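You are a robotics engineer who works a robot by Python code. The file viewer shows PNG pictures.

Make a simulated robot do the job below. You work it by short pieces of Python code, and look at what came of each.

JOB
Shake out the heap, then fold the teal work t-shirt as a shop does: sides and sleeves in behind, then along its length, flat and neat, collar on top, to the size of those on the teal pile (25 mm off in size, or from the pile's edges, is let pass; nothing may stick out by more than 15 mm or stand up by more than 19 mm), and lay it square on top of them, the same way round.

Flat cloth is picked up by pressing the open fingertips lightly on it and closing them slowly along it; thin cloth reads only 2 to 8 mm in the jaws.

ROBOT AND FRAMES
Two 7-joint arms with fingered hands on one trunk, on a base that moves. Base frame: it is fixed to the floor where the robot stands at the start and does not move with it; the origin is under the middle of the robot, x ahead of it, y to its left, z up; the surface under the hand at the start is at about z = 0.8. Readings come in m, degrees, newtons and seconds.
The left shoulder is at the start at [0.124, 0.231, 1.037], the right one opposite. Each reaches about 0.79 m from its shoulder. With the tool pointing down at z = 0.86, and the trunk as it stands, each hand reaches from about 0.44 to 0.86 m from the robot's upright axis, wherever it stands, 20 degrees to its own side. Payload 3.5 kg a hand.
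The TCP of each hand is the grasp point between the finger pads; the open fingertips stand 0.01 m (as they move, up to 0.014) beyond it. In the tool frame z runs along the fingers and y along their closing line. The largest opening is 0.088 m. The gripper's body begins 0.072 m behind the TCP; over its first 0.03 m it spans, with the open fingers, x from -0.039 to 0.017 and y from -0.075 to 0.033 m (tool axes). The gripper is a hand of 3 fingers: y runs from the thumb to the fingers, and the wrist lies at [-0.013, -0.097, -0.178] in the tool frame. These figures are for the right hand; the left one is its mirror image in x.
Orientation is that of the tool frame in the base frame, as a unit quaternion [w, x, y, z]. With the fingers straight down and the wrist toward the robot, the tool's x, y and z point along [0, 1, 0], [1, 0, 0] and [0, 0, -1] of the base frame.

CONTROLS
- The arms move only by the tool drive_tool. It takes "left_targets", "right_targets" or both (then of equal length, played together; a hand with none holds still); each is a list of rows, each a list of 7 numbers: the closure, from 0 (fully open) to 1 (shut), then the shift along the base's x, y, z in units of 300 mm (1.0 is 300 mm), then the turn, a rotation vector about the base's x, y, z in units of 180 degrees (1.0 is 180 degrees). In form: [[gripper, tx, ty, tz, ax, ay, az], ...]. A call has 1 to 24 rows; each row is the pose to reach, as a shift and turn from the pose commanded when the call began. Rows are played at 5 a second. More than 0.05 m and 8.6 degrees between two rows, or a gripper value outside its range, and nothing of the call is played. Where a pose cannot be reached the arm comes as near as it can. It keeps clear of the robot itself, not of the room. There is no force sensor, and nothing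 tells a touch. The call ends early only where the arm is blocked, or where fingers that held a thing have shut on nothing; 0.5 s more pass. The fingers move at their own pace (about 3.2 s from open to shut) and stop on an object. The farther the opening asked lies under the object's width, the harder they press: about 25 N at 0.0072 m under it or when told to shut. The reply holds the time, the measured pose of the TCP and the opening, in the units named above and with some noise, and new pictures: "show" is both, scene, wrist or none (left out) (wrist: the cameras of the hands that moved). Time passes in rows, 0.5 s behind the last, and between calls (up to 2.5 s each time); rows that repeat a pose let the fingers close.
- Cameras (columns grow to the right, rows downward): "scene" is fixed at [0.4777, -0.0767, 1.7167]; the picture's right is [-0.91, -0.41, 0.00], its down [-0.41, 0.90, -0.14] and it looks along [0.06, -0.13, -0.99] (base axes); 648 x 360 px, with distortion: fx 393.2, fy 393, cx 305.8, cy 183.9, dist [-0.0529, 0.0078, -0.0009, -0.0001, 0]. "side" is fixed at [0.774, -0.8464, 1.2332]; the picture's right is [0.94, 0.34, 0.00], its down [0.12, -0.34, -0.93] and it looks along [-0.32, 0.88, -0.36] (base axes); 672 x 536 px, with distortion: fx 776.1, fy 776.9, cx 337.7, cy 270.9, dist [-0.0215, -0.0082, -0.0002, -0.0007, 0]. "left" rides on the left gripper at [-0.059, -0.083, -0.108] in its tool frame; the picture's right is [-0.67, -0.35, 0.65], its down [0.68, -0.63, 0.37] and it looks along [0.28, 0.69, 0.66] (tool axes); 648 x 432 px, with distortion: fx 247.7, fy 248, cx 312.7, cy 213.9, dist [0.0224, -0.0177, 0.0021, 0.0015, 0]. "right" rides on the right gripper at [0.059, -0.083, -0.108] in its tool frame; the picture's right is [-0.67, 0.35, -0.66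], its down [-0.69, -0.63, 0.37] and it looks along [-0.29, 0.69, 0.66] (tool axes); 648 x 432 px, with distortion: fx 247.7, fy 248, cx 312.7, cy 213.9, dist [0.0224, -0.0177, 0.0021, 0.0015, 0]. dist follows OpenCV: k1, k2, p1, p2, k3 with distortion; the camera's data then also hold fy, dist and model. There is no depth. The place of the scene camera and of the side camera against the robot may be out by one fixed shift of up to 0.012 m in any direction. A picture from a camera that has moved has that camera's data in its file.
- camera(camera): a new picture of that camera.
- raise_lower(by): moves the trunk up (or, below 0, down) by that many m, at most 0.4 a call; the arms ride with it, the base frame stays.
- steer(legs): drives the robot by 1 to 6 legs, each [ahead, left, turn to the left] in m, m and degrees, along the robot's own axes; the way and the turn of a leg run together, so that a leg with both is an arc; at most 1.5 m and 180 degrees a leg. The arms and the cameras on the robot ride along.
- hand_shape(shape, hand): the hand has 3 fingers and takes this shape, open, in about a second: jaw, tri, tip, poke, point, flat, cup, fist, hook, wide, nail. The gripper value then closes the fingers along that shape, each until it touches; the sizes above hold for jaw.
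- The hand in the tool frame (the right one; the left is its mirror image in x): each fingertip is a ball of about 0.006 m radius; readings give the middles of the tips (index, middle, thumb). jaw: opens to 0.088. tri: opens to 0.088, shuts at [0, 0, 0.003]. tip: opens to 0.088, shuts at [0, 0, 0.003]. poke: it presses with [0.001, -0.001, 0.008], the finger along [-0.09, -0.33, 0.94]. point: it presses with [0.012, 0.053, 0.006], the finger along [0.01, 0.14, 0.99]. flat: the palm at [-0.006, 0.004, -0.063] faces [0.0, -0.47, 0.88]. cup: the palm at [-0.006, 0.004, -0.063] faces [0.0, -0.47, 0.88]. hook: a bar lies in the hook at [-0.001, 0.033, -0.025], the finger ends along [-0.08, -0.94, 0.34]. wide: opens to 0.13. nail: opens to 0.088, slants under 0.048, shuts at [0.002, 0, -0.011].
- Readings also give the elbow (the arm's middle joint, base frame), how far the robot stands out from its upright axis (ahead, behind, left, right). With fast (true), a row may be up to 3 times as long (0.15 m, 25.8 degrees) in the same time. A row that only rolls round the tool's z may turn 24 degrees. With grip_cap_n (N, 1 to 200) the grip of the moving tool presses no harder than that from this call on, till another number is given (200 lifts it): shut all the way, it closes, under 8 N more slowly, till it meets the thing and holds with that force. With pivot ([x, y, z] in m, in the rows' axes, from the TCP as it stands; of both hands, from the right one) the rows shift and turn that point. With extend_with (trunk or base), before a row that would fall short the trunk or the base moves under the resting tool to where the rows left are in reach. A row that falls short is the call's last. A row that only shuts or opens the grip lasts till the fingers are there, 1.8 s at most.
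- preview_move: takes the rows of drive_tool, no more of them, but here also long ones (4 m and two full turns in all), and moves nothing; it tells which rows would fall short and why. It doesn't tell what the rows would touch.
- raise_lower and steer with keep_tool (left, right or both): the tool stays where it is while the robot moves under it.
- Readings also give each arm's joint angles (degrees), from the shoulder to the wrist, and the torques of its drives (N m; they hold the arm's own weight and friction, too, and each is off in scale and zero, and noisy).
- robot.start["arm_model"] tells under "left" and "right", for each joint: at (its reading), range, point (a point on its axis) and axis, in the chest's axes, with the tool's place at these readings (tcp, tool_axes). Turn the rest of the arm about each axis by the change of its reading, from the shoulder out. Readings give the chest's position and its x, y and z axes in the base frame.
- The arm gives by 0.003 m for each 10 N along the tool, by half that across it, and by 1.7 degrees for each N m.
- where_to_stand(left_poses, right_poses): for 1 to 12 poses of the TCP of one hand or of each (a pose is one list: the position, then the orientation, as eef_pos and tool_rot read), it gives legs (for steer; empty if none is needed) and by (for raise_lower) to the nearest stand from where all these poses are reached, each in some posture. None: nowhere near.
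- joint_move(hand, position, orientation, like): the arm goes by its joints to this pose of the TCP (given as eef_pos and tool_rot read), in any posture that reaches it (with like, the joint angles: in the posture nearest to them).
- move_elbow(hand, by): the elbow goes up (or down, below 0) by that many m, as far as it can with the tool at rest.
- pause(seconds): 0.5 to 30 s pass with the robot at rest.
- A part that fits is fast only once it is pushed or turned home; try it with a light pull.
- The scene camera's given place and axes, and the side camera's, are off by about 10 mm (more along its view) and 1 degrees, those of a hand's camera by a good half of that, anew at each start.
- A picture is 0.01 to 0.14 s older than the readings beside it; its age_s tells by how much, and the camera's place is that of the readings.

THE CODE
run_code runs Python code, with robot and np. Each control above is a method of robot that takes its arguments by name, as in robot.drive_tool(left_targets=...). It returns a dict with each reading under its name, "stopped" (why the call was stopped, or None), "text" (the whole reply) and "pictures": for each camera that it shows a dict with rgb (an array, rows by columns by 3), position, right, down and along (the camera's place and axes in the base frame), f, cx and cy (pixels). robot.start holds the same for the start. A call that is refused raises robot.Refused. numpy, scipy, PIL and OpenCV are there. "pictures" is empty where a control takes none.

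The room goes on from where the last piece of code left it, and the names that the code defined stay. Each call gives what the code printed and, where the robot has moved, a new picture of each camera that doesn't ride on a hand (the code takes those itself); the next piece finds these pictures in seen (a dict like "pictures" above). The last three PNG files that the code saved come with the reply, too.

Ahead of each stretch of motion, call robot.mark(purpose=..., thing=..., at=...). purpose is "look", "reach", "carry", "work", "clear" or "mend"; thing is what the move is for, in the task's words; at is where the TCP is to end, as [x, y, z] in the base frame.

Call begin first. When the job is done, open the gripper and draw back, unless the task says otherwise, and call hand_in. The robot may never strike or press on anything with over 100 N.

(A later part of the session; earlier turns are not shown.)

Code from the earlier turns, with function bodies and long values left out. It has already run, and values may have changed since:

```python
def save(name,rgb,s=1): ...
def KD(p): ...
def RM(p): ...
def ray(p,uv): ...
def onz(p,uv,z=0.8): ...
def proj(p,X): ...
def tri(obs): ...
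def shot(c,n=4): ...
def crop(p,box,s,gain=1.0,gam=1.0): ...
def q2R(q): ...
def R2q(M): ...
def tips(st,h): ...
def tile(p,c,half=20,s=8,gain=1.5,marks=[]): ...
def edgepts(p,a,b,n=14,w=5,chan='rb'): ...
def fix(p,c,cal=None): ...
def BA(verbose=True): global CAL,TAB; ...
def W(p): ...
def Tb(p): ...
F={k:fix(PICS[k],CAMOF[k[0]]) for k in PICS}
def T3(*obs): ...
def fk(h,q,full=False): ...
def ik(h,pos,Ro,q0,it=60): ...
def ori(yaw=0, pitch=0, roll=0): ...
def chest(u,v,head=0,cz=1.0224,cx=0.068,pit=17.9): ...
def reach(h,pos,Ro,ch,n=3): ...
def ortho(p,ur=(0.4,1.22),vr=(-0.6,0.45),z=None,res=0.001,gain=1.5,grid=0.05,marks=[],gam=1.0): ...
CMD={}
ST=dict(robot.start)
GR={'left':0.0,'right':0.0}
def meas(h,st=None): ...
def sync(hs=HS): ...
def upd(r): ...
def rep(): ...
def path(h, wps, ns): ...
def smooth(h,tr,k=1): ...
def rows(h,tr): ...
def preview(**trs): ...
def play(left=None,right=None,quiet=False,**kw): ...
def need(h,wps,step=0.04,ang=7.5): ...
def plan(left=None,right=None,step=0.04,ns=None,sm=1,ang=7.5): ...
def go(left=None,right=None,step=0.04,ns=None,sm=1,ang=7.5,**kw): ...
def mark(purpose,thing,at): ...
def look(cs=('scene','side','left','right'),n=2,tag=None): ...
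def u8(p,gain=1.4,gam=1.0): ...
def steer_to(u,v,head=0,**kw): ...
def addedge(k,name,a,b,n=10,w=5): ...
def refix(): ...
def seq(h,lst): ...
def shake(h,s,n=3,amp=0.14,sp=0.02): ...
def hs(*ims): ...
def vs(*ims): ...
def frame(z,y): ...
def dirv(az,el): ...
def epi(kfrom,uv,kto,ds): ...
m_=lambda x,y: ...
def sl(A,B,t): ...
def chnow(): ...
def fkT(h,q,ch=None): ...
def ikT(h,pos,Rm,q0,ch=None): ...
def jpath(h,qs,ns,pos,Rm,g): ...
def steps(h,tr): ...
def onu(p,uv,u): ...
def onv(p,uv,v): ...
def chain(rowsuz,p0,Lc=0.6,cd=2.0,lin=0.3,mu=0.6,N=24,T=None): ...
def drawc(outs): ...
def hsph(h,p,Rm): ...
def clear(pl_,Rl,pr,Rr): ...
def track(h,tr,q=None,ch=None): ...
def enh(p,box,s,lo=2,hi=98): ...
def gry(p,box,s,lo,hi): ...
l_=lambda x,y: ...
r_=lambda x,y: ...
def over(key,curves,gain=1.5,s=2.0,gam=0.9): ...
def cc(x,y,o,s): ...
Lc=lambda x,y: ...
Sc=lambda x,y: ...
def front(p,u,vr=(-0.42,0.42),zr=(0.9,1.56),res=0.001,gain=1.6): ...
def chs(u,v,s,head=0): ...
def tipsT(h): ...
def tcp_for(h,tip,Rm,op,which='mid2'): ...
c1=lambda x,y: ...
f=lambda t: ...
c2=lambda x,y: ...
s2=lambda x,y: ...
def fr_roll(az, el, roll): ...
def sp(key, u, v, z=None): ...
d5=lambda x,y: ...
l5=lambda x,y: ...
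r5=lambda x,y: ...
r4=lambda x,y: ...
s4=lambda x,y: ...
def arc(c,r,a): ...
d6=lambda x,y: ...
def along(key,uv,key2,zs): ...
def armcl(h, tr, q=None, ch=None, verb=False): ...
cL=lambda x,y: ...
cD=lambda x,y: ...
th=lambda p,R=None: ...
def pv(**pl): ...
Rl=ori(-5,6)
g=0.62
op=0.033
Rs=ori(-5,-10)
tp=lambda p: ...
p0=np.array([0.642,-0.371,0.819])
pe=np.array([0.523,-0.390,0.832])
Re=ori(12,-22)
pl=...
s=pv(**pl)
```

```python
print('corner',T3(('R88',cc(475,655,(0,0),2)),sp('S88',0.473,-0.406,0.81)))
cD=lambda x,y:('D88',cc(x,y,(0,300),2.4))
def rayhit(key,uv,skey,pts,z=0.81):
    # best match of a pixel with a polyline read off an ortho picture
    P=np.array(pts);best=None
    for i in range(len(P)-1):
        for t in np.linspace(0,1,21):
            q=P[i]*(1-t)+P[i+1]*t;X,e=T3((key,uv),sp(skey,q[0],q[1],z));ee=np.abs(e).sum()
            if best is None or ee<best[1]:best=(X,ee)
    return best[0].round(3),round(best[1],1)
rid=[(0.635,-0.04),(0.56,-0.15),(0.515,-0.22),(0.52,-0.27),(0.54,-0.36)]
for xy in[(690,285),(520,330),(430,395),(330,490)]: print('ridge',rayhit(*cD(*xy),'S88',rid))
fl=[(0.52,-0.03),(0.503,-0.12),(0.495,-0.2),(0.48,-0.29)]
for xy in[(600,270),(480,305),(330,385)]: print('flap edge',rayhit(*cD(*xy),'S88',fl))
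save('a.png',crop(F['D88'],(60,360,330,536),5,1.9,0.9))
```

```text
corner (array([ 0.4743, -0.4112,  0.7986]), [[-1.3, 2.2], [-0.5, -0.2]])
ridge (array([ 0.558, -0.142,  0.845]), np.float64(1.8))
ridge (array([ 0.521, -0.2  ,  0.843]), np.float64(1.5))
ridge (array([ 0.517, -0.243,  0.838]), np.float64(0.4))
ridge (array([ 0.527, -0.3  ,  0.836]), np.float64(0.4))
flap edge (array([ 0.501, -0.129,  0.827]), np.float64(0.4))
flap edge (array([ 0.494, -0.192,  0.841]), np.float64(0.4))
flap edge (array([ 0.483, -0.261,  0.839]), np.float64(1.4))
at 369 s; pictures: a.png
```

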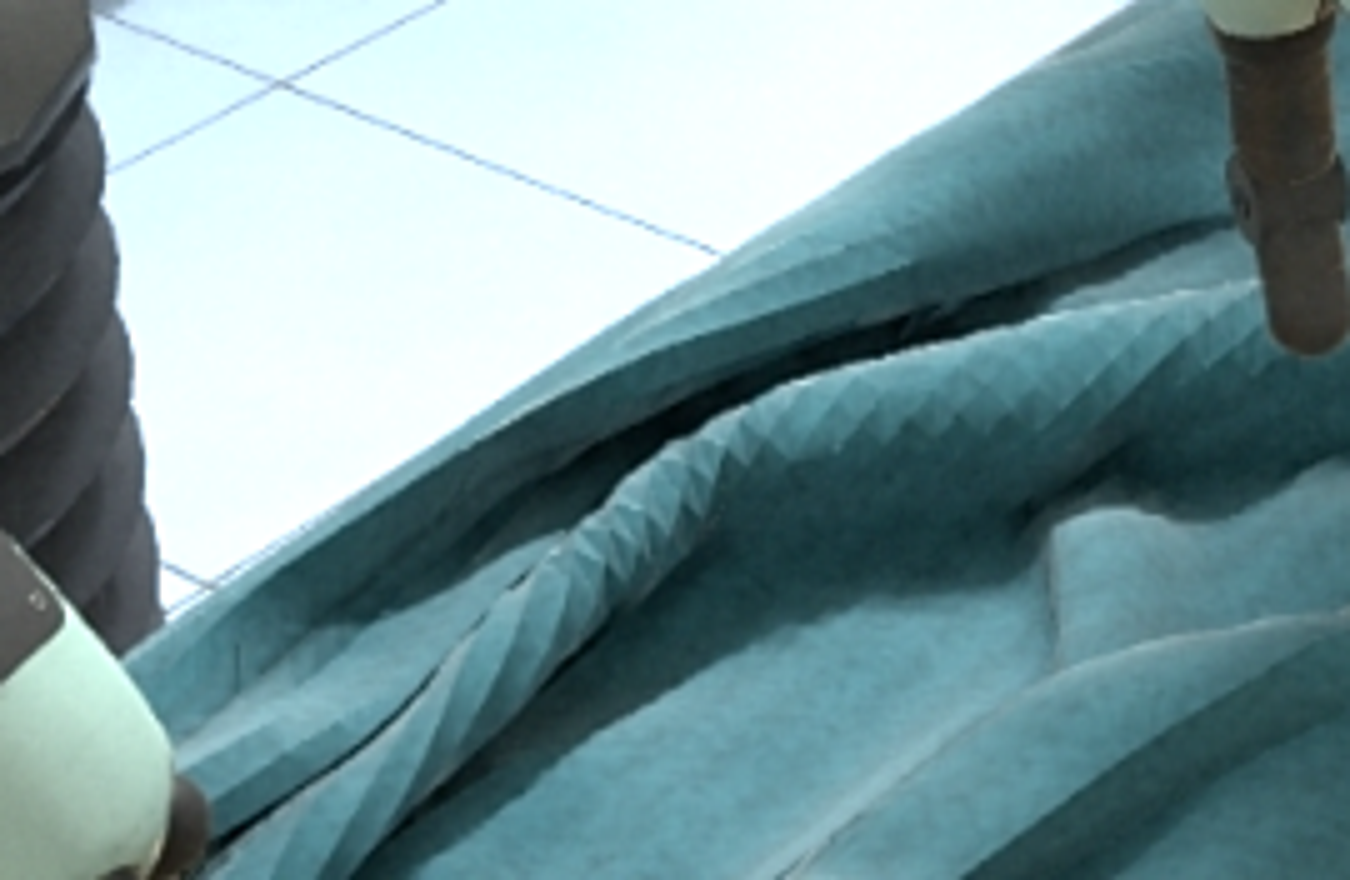

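```python
Re2=ori(12,-14)
mark('work','teal work t-shirt (lay the near hem corner)',(0.492,-0.381,0.815))
pl=plan(right=[((0.523,-0.388,0.8145),Re2,1.0),((0.492,-0.381,0.8135),Re2,1.0)],ns=[2,4],sm=0)
s=pv(**pl);print(s)
if 'every row' in s:
    play(**pl);print(ST['right_joint torques'])
    mark('clear','teal work t-shirt (near hem corner)',(0.50,-0.36,0.87))
    p0=np.array([0.494,-0.381,0.818])
    play(right=[(p0,Re2,1.0),(p0,Re2,0.7)],quiet=True)
    play(**plan(right=[((0.508,-0.38,0.83),Re2,0.65),((0.505,-0.36,0.875),ori(25,-8),0.5)],ns=[1,2],sm=0))
    o=look(tag='89',n=3)
    save('b.png',ortho(F['S89'],(0.30,0.80),(-0.46,0.34),res=0.0007,gain=2.1,z=0.81))
    save('c.png',crop(F['R89'],(0,0,400,432),2.3,1.5,0.9))
```

```text
every row is in reach
t 371.0 stopped None base [-0.0192 -0.1722] -22.4 chest [ 0.0399 -0.1965  1.0284] 17.5 [-0.116, 0.338]
left [ 0.6899 -0.2498  0.9299] err mm [-0.1  0.2 -0.1] deg 0.3 open 0.0438 q [88.6, 55.6, -44.9, 85.9, 88.6, -98.3, 71.7] elb [0.48 0.05 1.02]
right [ 0.492  -0.3822  0.8154] err mm [-0.  -1.2  1.9] deg 0.1 open 0.0 q [87.2, 35.5, -56.8, 95.6, 93.4, -100.5, 70.2] elb [ 0.24 -0.61  0.96]
[8.21, 3.24, 5.46, 1.33, 0.28, -0.08, -0.02]
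t 373.8 stopped None base [-0.0192 -0.1722] -22.4 chest [ 0.0403 -0.1967  1.0283] 17.5 [-0.116, 0.338]
left [ 0.6901 -0.2498  0.9299] err mm [ 0.1  0.2 -0.1] deg 0.3 open 0.0438 q [88.6, 55.6, -44.9, 85.9, 88.6, -98.3, 71.8] elb [0.48 0.05 1.02]
right [ 0.5048 -0.3611  0.8755] err mm [-0.2 -1.1  0.5] deg 0.1 open 0.0422 q [91.0, 34.8, -51.5, 95.1, 97.2, -98.6, 57.0] elb [ 0.25 -0.6   0.98]
at 374 s; pictures: scene, side, b.png, c.png
```

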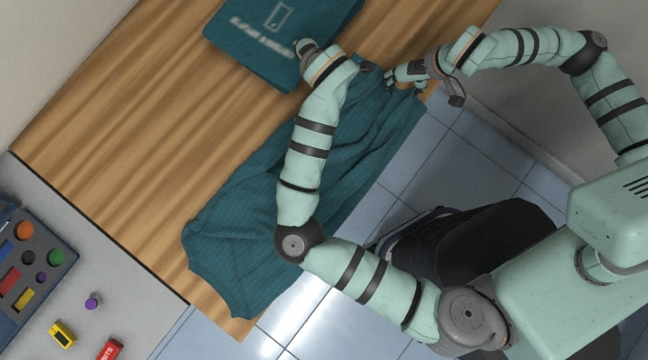

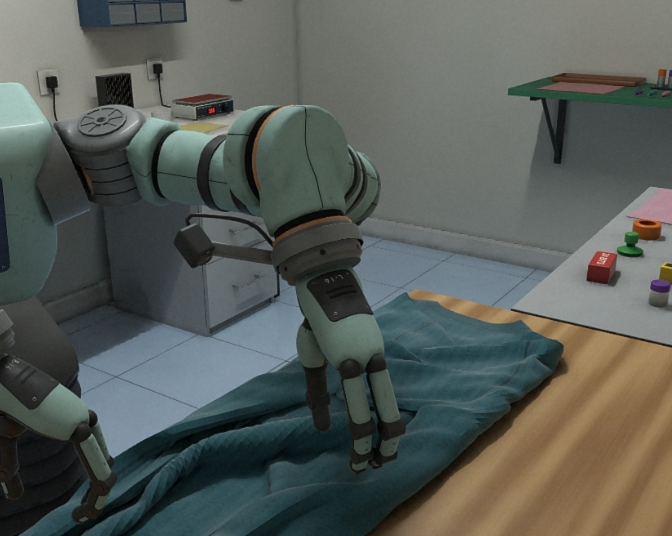

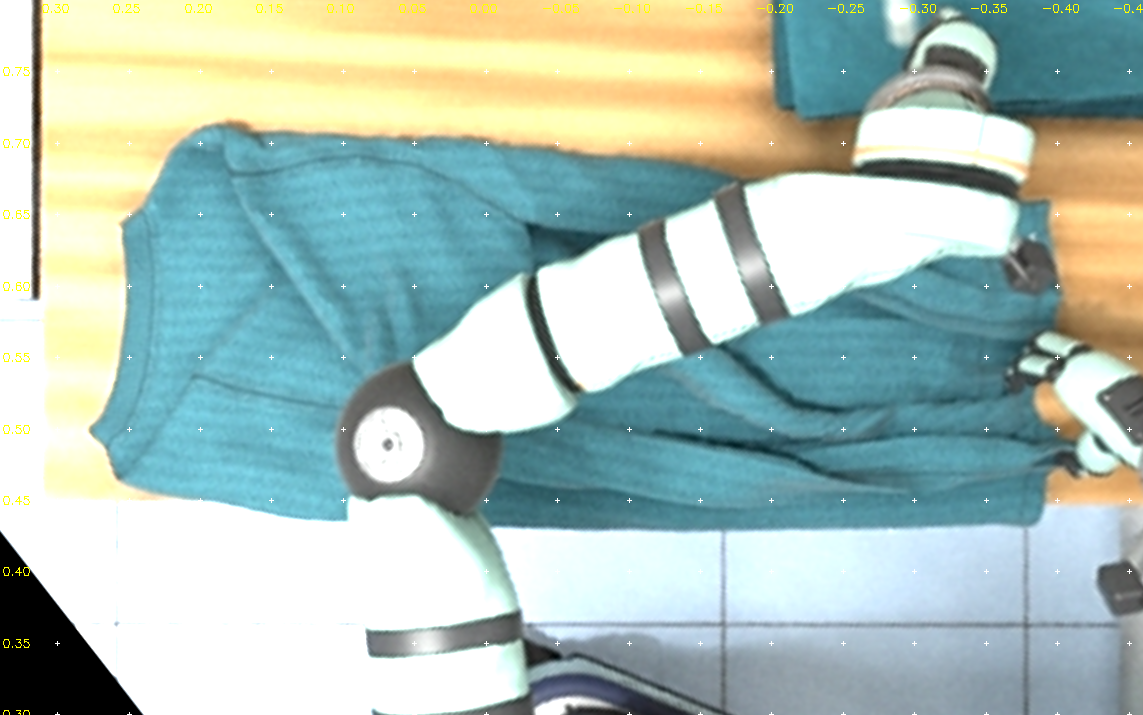

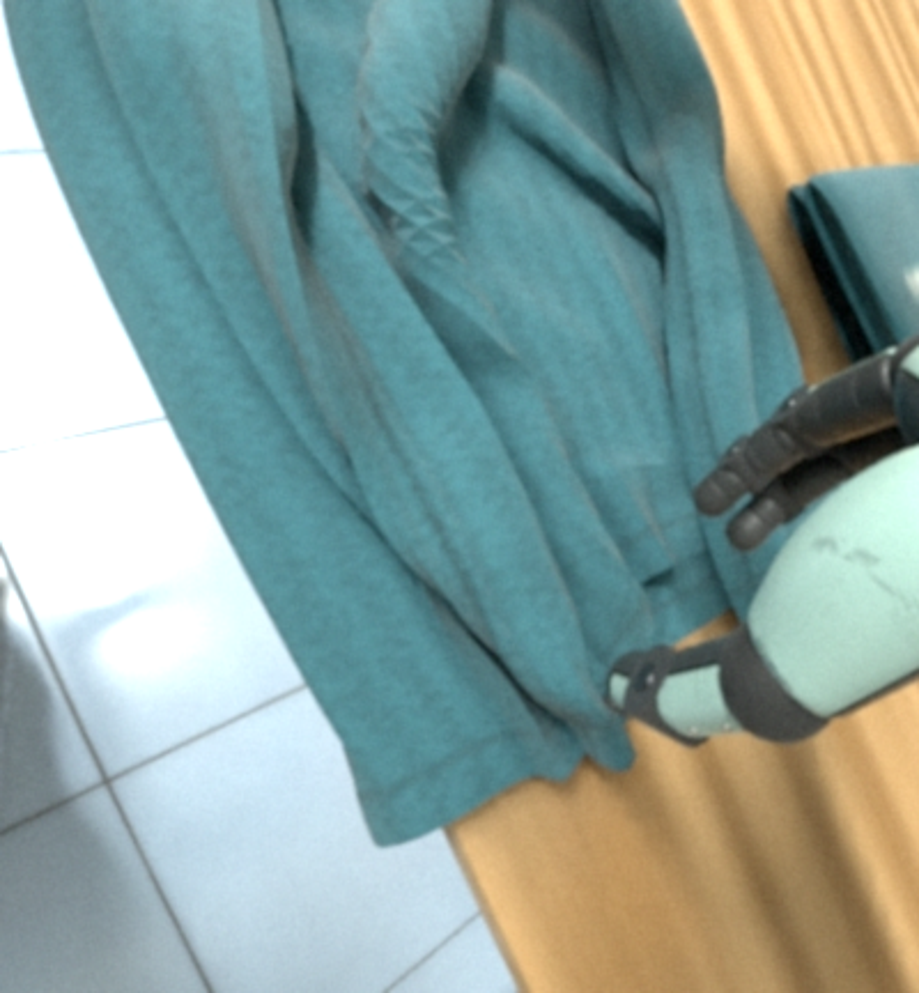

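```python
def palm(h,p,Rm,d=0.0):
    # TCP pose that puts the point d along the flat fingers (from the palm) at p
    sx=1 if h=='right' else -1
    return np.array(p,float)-Rm@(np.array([-0.006*sx,0.004,-0.063])+d*np.array([0,0.883,0.47]))
Rf=ori(0,25)
pt=palm('right',(0.50,-0.30,0.875),Rf,0.06)
mark('work','teal work t-shirt (smooth the lower half)',palm('right',(0.535,-0.30,0.812),Rf,0.06))
r=robot.hand_shape(shape='flat',hand='right');upd(r);GR['right']=0.0;print(r['right_fingertips'],r['right_opening'])
pl=plan(right=[(pt,Rf,0.0)],ns=[6])
armcl('right',pl['right'][-1:],verb=True)
s=pv(**pl);print(s)
if 'every row' in s:
    play(**pl);print(tipsT('right').round(3))
    o=look(tag='90',n=2)
    save('b.png',ortho(F['S90'],(0.30,0.80),(-0.46,0.34),res=0.0007,gain=1.6,z=0.87))
```

```text
[[0.0092, 0.0787, -0.0179], [-0.0092, 0.0831, -0.0105], [0.041, 0.0435, -0.0368]] 0.0805
[ 0.463 -0.294  0.819] elb [ 0.22 -0.58  0.87] wr [ 0.3  -0.31  0.94] 0.205 0.0002 [  73.   27.  -64.  122.   38. -108.  106.]
every row is in reach
t 376.6 stopped None base [-0.0192 -0.1722] -22.4 chest [ 0.0399 -0.1964  1.0284] 17.5 [-0.116, 0.338]
left [ 0.6901 -0.2497  0.9301] err mm [0.1 0.3 0.1] deg 0.3 open 0.0438 q [88.6, 55.5, -44.9, 85.8, 88.6, -98.3, 71.7] elb [0.48 0.05 1.02]
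right [ 0.4629 -0.2949  0.8192] err mm [-0.2 -0.9 -0.2] deg 0.3 open 0.0 q [72.1, 26.4, -63.7, 122.8, 38.0, -107.9, 105.1] elb [ 0.22 -0.58  0.87]
[[ 0.527 -0.285  0.869]
 [ 0.536 -0.303  0.871]
 [ 0.49  -0.264  0.875]]
at 377 s; pictures: scene, side, b.png
```

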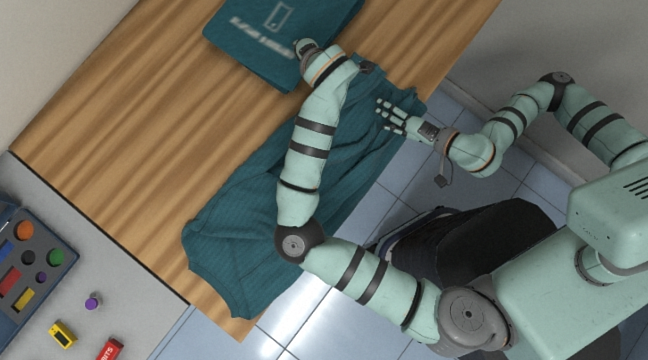

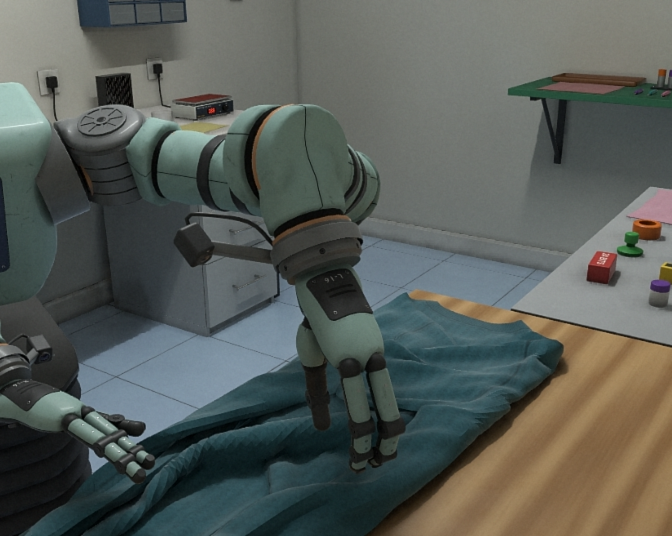

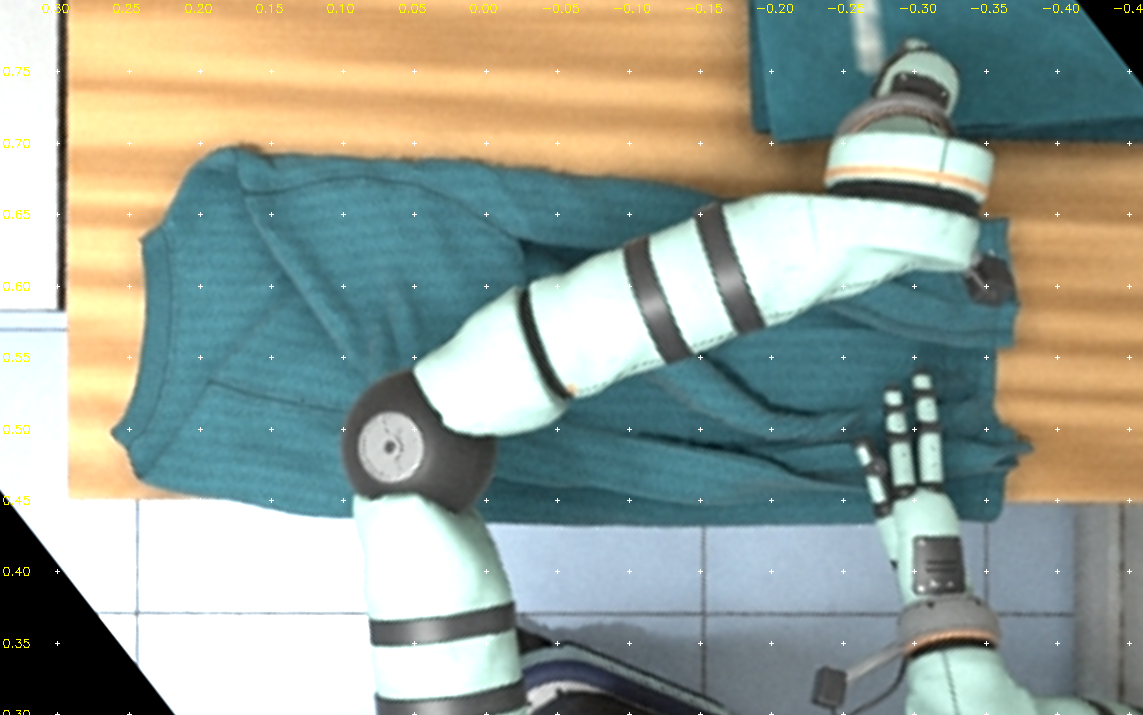

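```python
P=lambda u,v,z,R=None:(palm('right',(u,v,z),Rf if R is None else R,0.06),Rf if R is None else R,0.0)
pl=plan(right=[P(0.505,-0.295,0.85),P(0.548,-0.295,0.823),P(0.552,-0.295,0.821),P(0.545,-0.28,0.85),P(0.515,-0.23,0.872),P(0.515,-0.215,0.853),P(0.56,-0.215,0.825),P(0.565,-0.215,0.822),P(0.558,-0.20,0.85),P(0.535,-0.16,0.877)],ns=[1,3,1,1,2,1,3,1,1,2],sm=0)
s=pv(**pl);print(s,steps('right',pl['right']),armcl('right',pl['right']))
if 'every row' in s:
    play(right=pl['right'][:5]);play(right=pl['right'][5:])
    o=look(tag='91',n=3)
    save('b.png',ortho(F['S91'],(0.30,0.80),(-0.46,0.34),res=0.0007,gain=2.1,z=0.81))
    save('a.png',crop(F['D91'],(0,300,500,536),2.4,1.7,0.9))
    save('c.png',crop(F['R91'],(0,0,648,432),1.6,1.3,0.9))
```

```text
every row is in reach (np.float64(0.033391615714128006), np.float64(1.966357405668414e-14)) 0.122
t 378.0 stopped None base [-0.0192 -0.1722] -22.4 chest [ 0.04   -0.1964  1.0279] 17.5 [-0.116, 0.338]
left [ 0.6899 -0.2497  0.9299] err mm [-0.1  0.3 -0.1] deg 0.3 open 0.0438 q [88.7, 55.6, -44.9, 85.9, 88.7, -98.4, 71.8] elb [0.48 0.05 1.02]
right [ 0.5139 -0.2896  0.7651] err mm [-1.2 -0.6 -0.3] deg 0.4 open 0.0 q [74.1, 24.3, -69.7, 107.2, 28.2, -90.5, 102.3] elb [ 0.23 -0.56  0.87]
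t 380.8 stopped None base [-0.0192 -0.1722] -22.4 chest [ 0.0401 -0.1956  1.0281] 17.5 [-0.116, 0.338]
left [ 0.6901 -0.2495  0.9299] err mm [ 0.1  0.5 -0.1] deg 0.3 open 0.0438 q [88.7, 55.5, -45.0, 85.8, 88.6, -98.4, 71.8] elb [0.48 0.05 1.02]
right [ 0.4973 -0.1544  0.8216] err mm [-0.8 -0.4  0.2] deg 0.4 open 0.0 q [80.2, 0.3, -66.1, 97.3, 34.8, -110.1, 107.5] elb [ 0.27 -0.44  0.88]
at 381 s; pictures: scene, side, b.png, a.png, c.png
```

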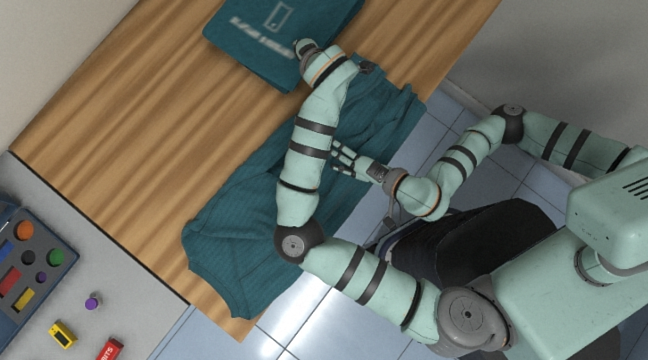

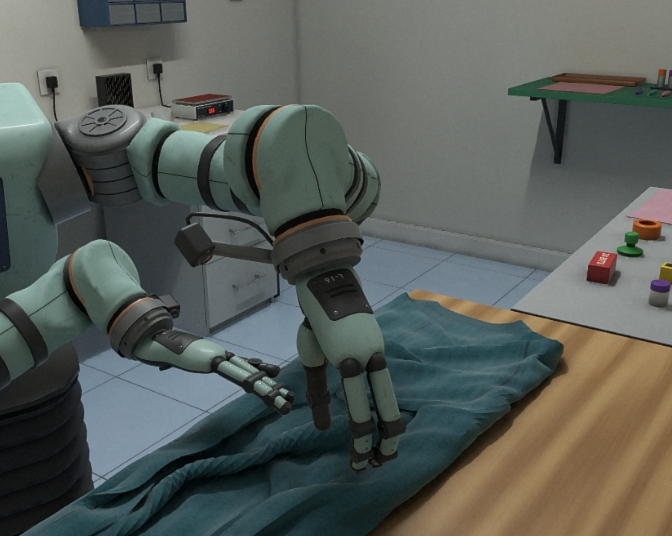

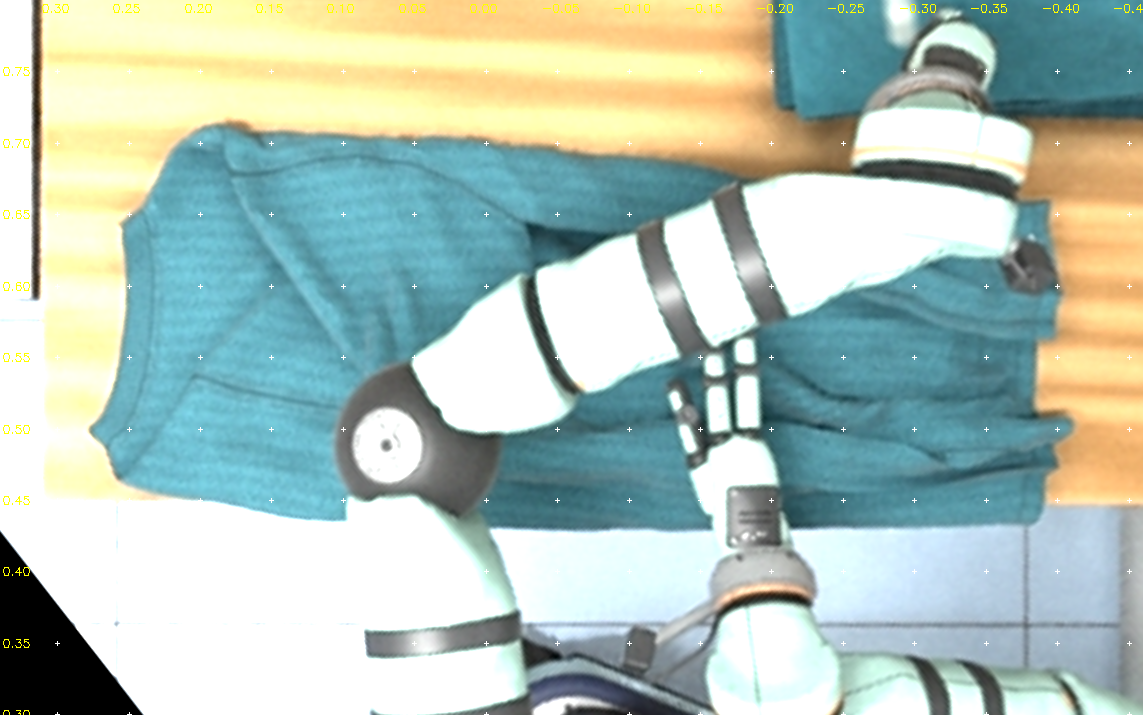

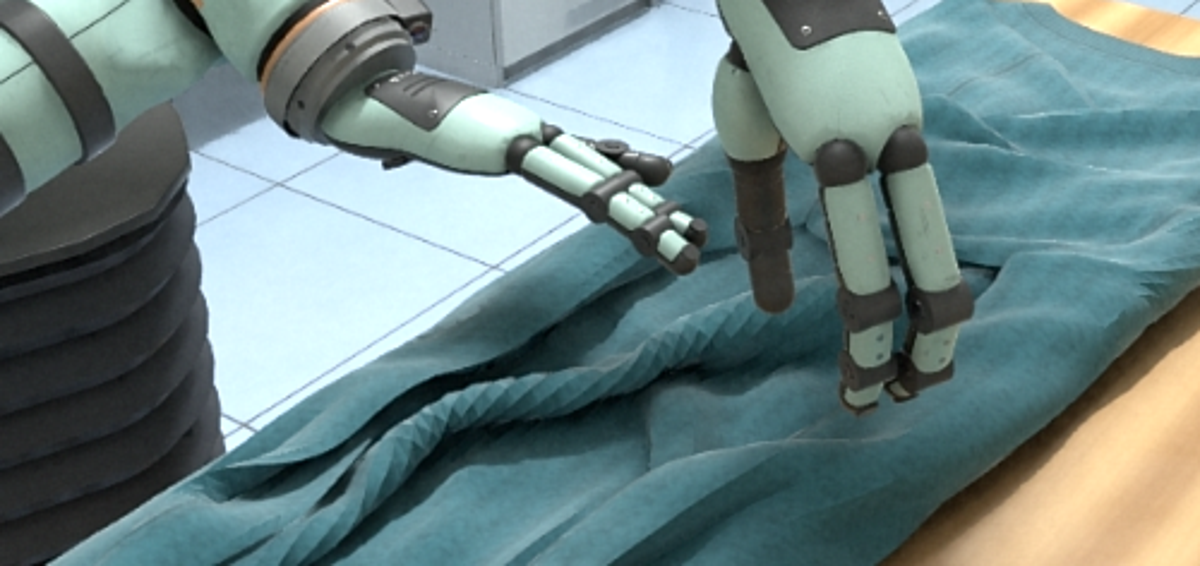

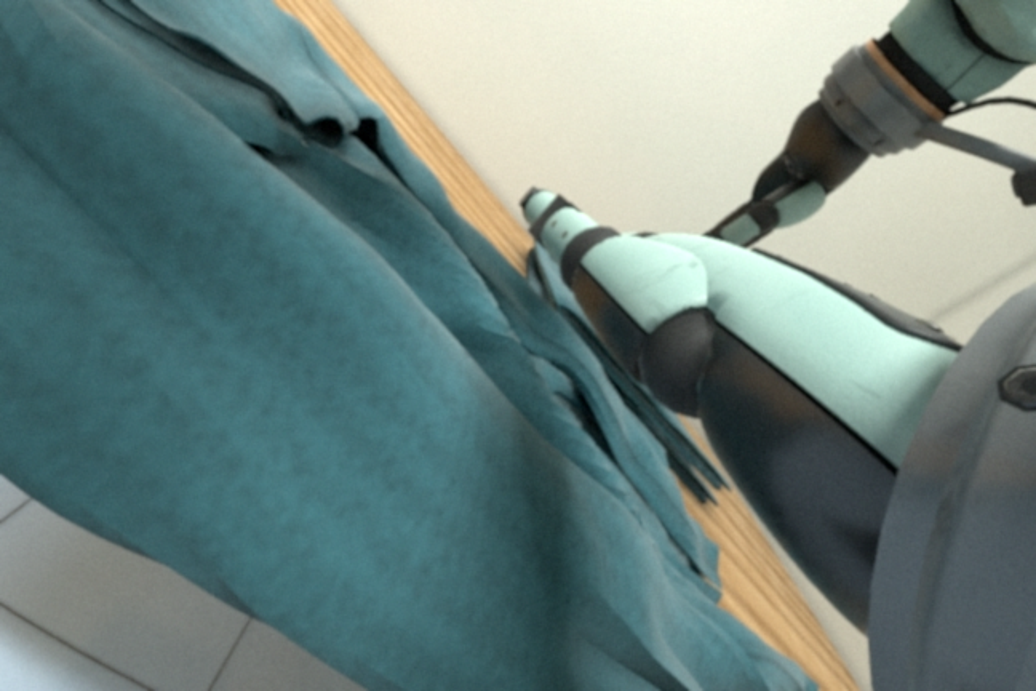

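```python
cD=lambda x,y:('D91',cc(x,y,(0,300),2.4))
rid=[(0.635,-0.04),(0.58,-0.13),(0.545,-0.19),(0.525,-0.24),(0.52,-0.29),(0.52,-0.34)]
for xy in[(740,305),(560,385),(440,410),(370,475)]: print('ridge',rayhit(*cD(*xy),'S91',rid))
fl=[(0.52,-0.03),(0.51,-0.12),(0.50,-0.2),(0.487,-0.24),(0.48,-0.29)]
for xy in[(600,285),(490,360),(390,400),(300,462)]: print('flap edge',rayhit(*cD(*xy),'S91',fl))
print(ST['right_fingertips'],tipsT('right').round(4))
save('a.png',hs(crop(F['D88'],(60,360,330,536),2.6,1.9,0.9),crop(F['D91'],(60,360,330,536),2.6,1.9,0.9)))
save('b.png',crop(F['L91'],(300,60,648,432),2.6,1.6,0.9))
```

```text
ridge (array([ 0.574, -0.131,  0.836]), np.float64(1.0))
ridge (array([ 0.539, -0.198,  0.824]), np.float64(0.4))
ridge (array([ 0.523, -0.245,  0.834]), np.float64(0.6))
ridge (array([ 0.52 , -0.277,  0.825]), np.float64(0.3))
flap edge (array([ 0.507, -0.137,  0.826]), np.float64(0.4))
flap edge (array([ 0.5  , -0.194,  0.819]), np.float64(0.9))
flap edge (array([ 0.487, -0.237,  0.82 ]), np.float64(0.6))
flap edge (array([ 0.482, -0.276,  0.814]), np.float64(0.4))
[[0.0094, 0.079, -0.0179], [-0.0085, 0.0886, -0.016], [0.0339, 0.0475, -0.0393]] [[ 0.5614 -0.1447  0.871 ]
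 [ 0.5711 -0.1626  0.8733]
 [ 0.5237 -0.1205  0.8773]]
at 381 s; pictures: a.png, b.png
```

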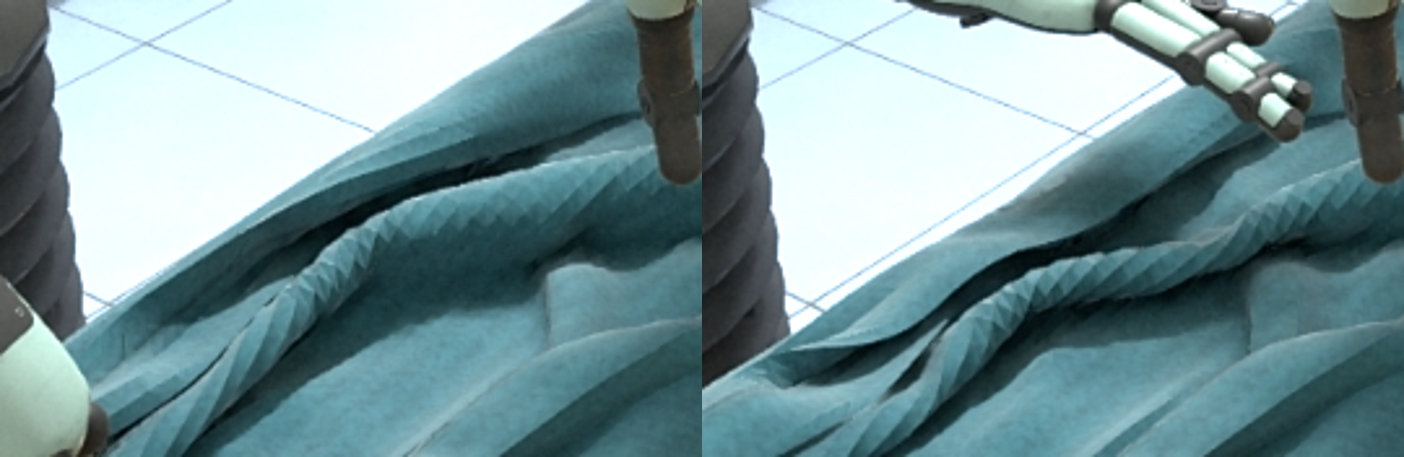

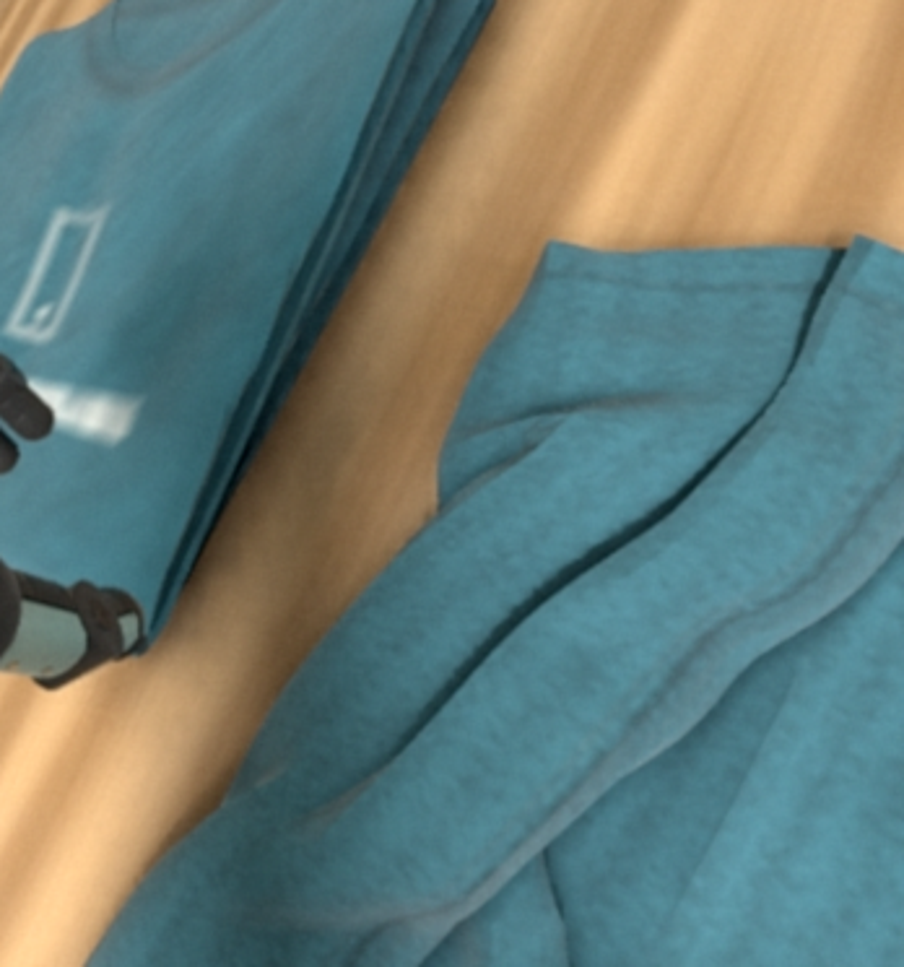

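```python
Rf=ori(-6,26)
pl=plan(right=[P(0.545,-0.11,0.87),P(0.553,-0.095,0.85),P(0.583,-0.10,0.824),P(0.586,-0.10,0.818),P(0.58,-0.11,0.85),P(0.555,-0.15,0.856),P(0.575,-0.16,0.824),P(0.578,-0.16,0.817),P(0.565,-0.175,0.85),P(0.535,-0.245,0.852),P(0.552,-0.255,0.823),P(0.554,-0.255,0.816),P(0.54,-0.27,0.855),P(0.52,-0.31,0.88)],ns=[2,1,2,1,1,2,2,1,1,2,2,1,1,2],sm=0)
s=pv(**pl);print(s,steps('right',pl['right']),armcl('right',pl['right']))
if 'every row' in s:
    play(right=pl['right'][:6]);print(ST['right_joint torques']);play(right=pl['right'][6:12]);print(ST['right_joint torques']);play(right=pl['right'][12:]);print(ST['right_joint torques'])
    o=look(tag='92',n=3)
    save('b.png',ortho(F['S92'],(0.30,0.80),(-0.46,0.34),res=0.0007,gain=2.1,z=0.81))
    save('a.png',crop(F['D92'],(0,300,500,536),2.4,1.7,0.9))
```

```text
right hand would fall short: row 3, 4, 5, 6, 7 (row 3: the arm would meet the robot's body; short by 0.012 m and 0.0 degrees; another posture of the arm reaches the last  (np.float64(0.044068129073061436), np.float64(3.04134369876354)) 0.103
at 381 s; pictures: scene, side
```

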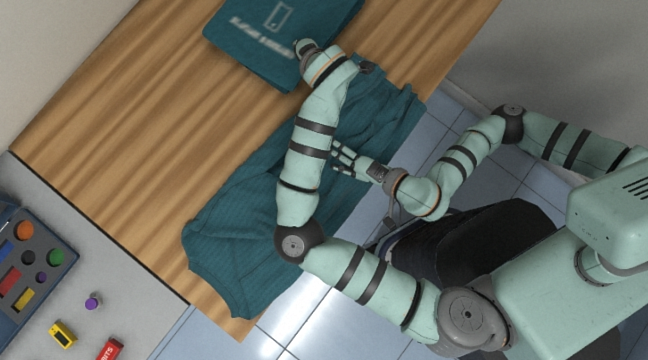

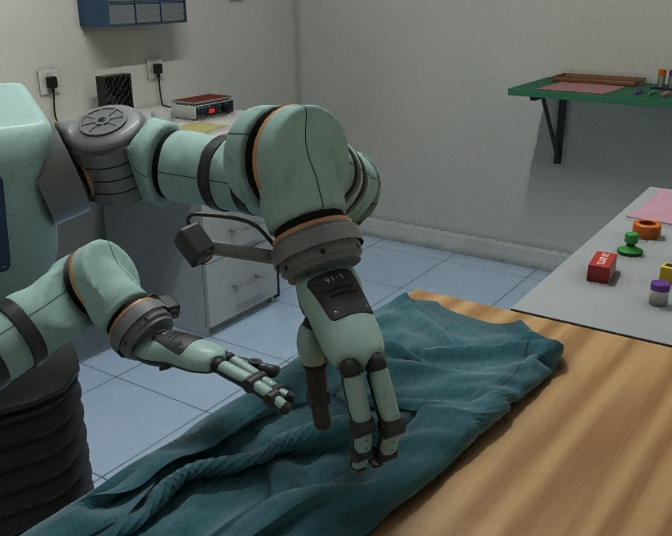

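```python
Rf=ori(14,25)
pl=plan(right=[P(0.548,-0.11,0.87),P(0.556,-0.10,0.85),P(0.585,-0.105,0.824),P(0.588,-0.105,0.818),P(0.58,-0.115,0.85),P(0.555,-0.15,0.856),P(0.575,-0.16,0.824),P(0.578,-0.16,0.817),P(0.565,-0.175,0.85),P(0.535,-0.245,0.852),P(0.552,-0.255,0.823),P(0.554,-0.255,0.816),P(0.54,-0.27,0.855),P(0.52,-0.31,0.88)],ns=[2,1,2,1,1,2,2,1,1,2,2,1,1,2],sm=0)
s=pv(**pl);print(s,steps('right',pl['right']),armcl('right',pl['right']))
if 'every row' in s:
    play(right=pl['right'][:6]);print(ST['right_joint torques']);play(right=pl['right'][6:12]);print(ST['right_joint torques']);play(right=pl['right'][12:]);print(ST['right_joint torques'])
    o=look(tag='92',n=3)
    save('b.png',ortho(F['S92'],(0.30,0.80),(-0.46,0.34),res=0.0007,gain=2.1,z=0.81))
    save('a.png',crop(F['D92'],(0,300,500,536),2.4,1.7,0.9))
```

```text
every row is in reach (np.float64(0.04406812907306144), np.float64(7.0)) 0.1
t 382.4 stopped None base [-0.0192 -0.1722] -22.4 chest [ 0.0401 -0.1957  1.0283] 17.5 [-0.116, 0.338]
left [ 0.6901 -0.2495  0.9299] err mm [ 0.1  0.5 -0.1] deg 0.3 open 0.0438 q [88.6, 55.5, -45.0, 85.8, 88.6, -98.4, 71.8] elb [0.48 0.05 1.02]
right [ 0.5499 -0.109   0.7623] err mm [-0.8 -0.9 -0.1] deg 0.2 open 0.0 q [87.3, -1.4, -76.0, 76.8, 26.4, -72.4, 95.9] elb [ 0.28 -0.43  0.91]
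[7.87, 0.57, 7.06, 2.75, -0.3, 0.04, 0.03]
t 384.0 stopped None base [-0.0192 -0.1722] -22.4 chest [ 0.0402 -0.1961  1.0279] 17.5 [-0.116, 0.338]
left [ 0.6902 -0.2493  0.9297] err mm [ 0.2  0.7 -0.3] deg 0.4 open 0.0438 q [88.6, 55.6, -44.9, 85.9, 88.6, -98.4, 71.8] elb [0.48 0.05 1.02]
right [ 0.54   -0.1644  0.7612] err mm [-0.7 -1.3 -0.2] deg 0.2 open 0.0 q [83.6, 8.9, -75.3, 88.8, 26.5, -74.0, 95.0] elb [ 0.27 -0.48  0.9 ]
[8.44, -0.08, 7.55, 2.74, -0.18, -0.03, 0.04]
t 386.4 stopped None base [-0.0192 -0.1722] -22.4 chest [ 0.04   -0.1968  1.0281] 17.5 [-0.116, 0.338]
left [ 0.69   -0.2498  0.9295] err mm [ 0.   0.2 -0.5] deg 0.3 open 0.0438 q [88.6, 55.6, -44.9, 85.9, 88.6, -98.3, 71.7] elb [0.48 0.05 1.02]
right [ 0.4816 -0.3144  0.8237] err mm [-1.1 -1.3 -0.7] deg 0.2 open 0.0 q [80.7, 40.3, -69.1, 121.6, 37.2, -77.2, 92.5] elb [ 0.21 -0.63  0.94]
[8.35, 2.69, 7.74, 2.05, -0.25, -0.07, 0.04]
at 386 s; pictures: scene, side, b.png, a.png
```

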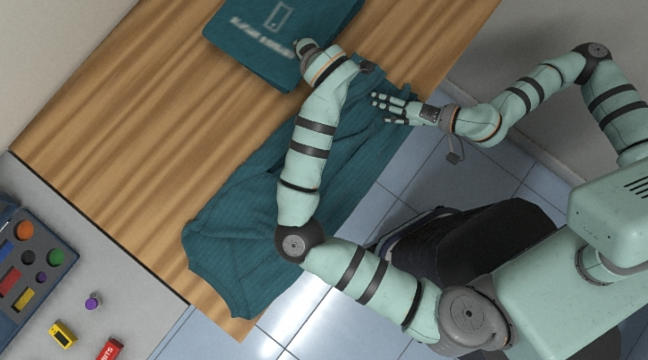

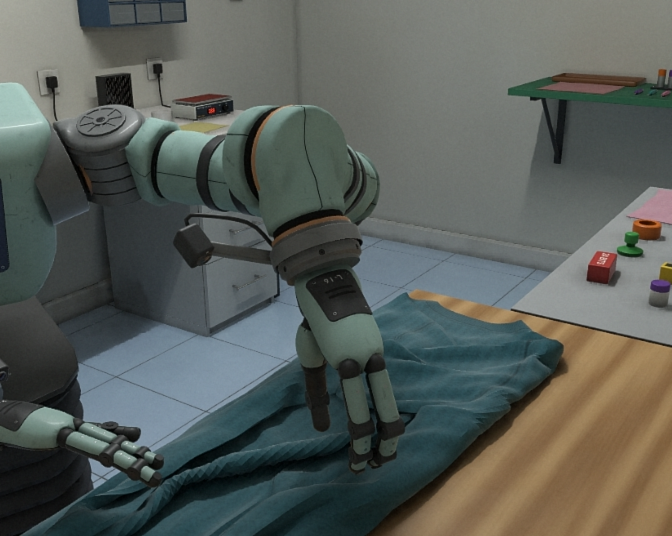

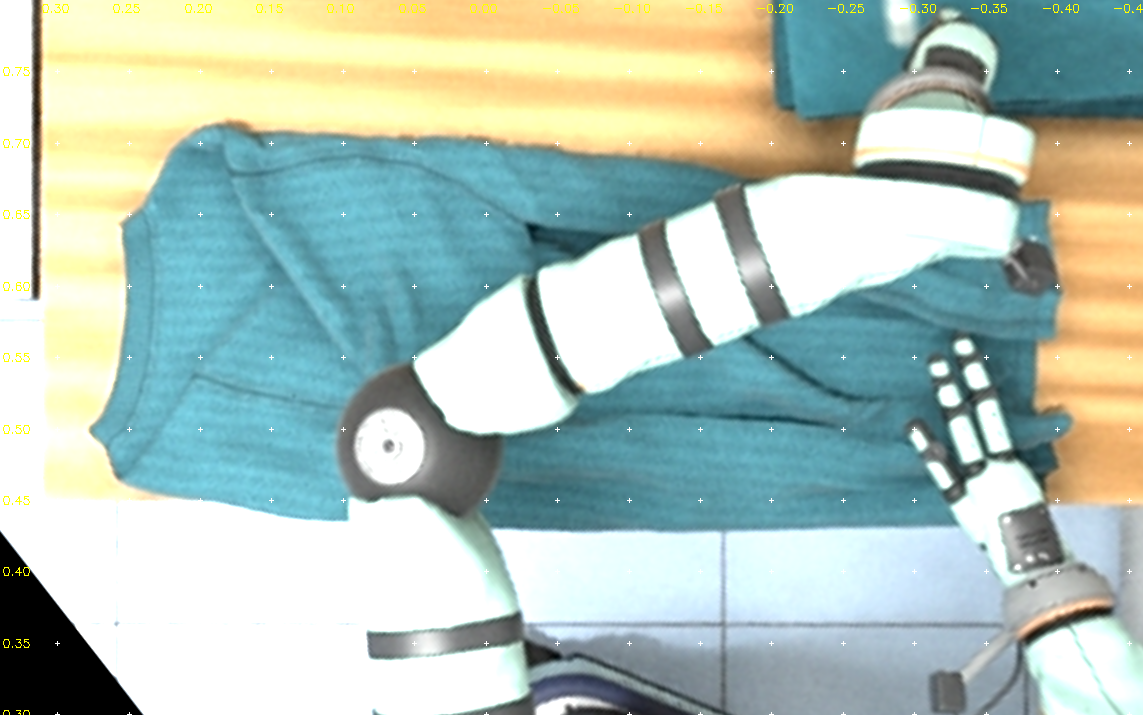

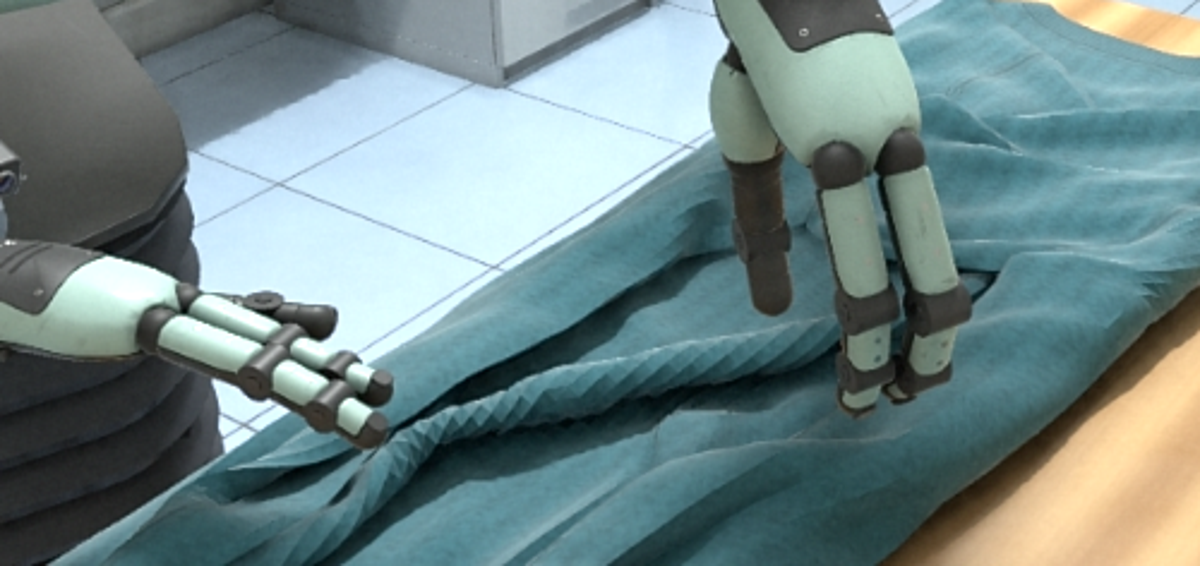

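```python
RL=ori(-80,0);RR=ori(80,0)
hL=np.array([0.636,-0.368,0.875]);hR=np.array([0.468,-0.368,0.885])
mark('reach','teal work t-shirt (hem corners)',hL)
pl=plan(left=[((0.67,-0.31,0.915),ori(-52,0),0.3),(hL,RL,0.25)],right=[((0.47,-0.34,0.875),ori(45,12),0.0),(hR,RR,0.0)],ns=[5,5])
print(min(clear(b[0],b[1],a[0],a[1]) for a,b in zip(pl['right'],pl['left'])));armcl('left',pl['left'][-1:],verb=True);armcl('right',pl['right'][-1:],verb=True)
s=pv(**pl);print(s)
if 'every row' in s:
    play(**pl)
    r=robot.hand_shape(shape='jaw',hand='right');upd(r);GR['right']=0.0
    o=look(tag='93',n=3)
    save('a.png',hs(ortho(F['L93'],(0.54,0.72),(-0.44,-0.28),res=0.00025,gain=1.6,z=0.806,grid=0.02),ortho(F['R93'],(0.40,0.58),(-0.44,-0.28),res=0.00025,gain=1.5,z=0.806,grid=0.02)))
    save('c.png',hs(crop(F['L93'],(200,100,548,432),2,1.7,0.85),crop(F['R93'],(100,100,448,432),2,1.4,0.9)))
```

```text
0.04504780129656996
[ 0.636 -0.368  0.875] elb [ 0.48 -0.04  0.97] wr [ 0.63 -0.27  1.05] 0.176 0.0 [ 87.  37. -40.  66. 103. -87.   7.]
[ 0.468 -0.368  0.885] elb [ 0.23 -0.63  1.08] wr [ 0.46 -0.47  1.06] 0.266 0.0003 [108.  48. -80.  89. 143. -69. -28.]
every row is in reach
t 389.5 stopped None base [-0.0192 -0.1722] -22.4 chest [ 0.0404 -0.1973  1.0279] 17.5 [-0.116, 0.338]
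left [ 0.6363 -0.3675  0.8751] err mm [0.3 0.5 0.1] deg 0.3 open 0.0651 q [86.7, 36.9, -38.8, 68.2, 102.4, -87.9, 8.5] elb [ 0.48 -0.04  0.97]
right [ 0.4671 -0.3698  0.8853] err mm [-0.9 -1.8  0.3] deg 0.3 open 0.0 q [102.9, 47.7, -71.4, 90.3, 139.0, -74.5, -22.2] elb [ 0.23 -0.64  1.06]
at 390 s; pictures: scene, side, a.png, c.png
```

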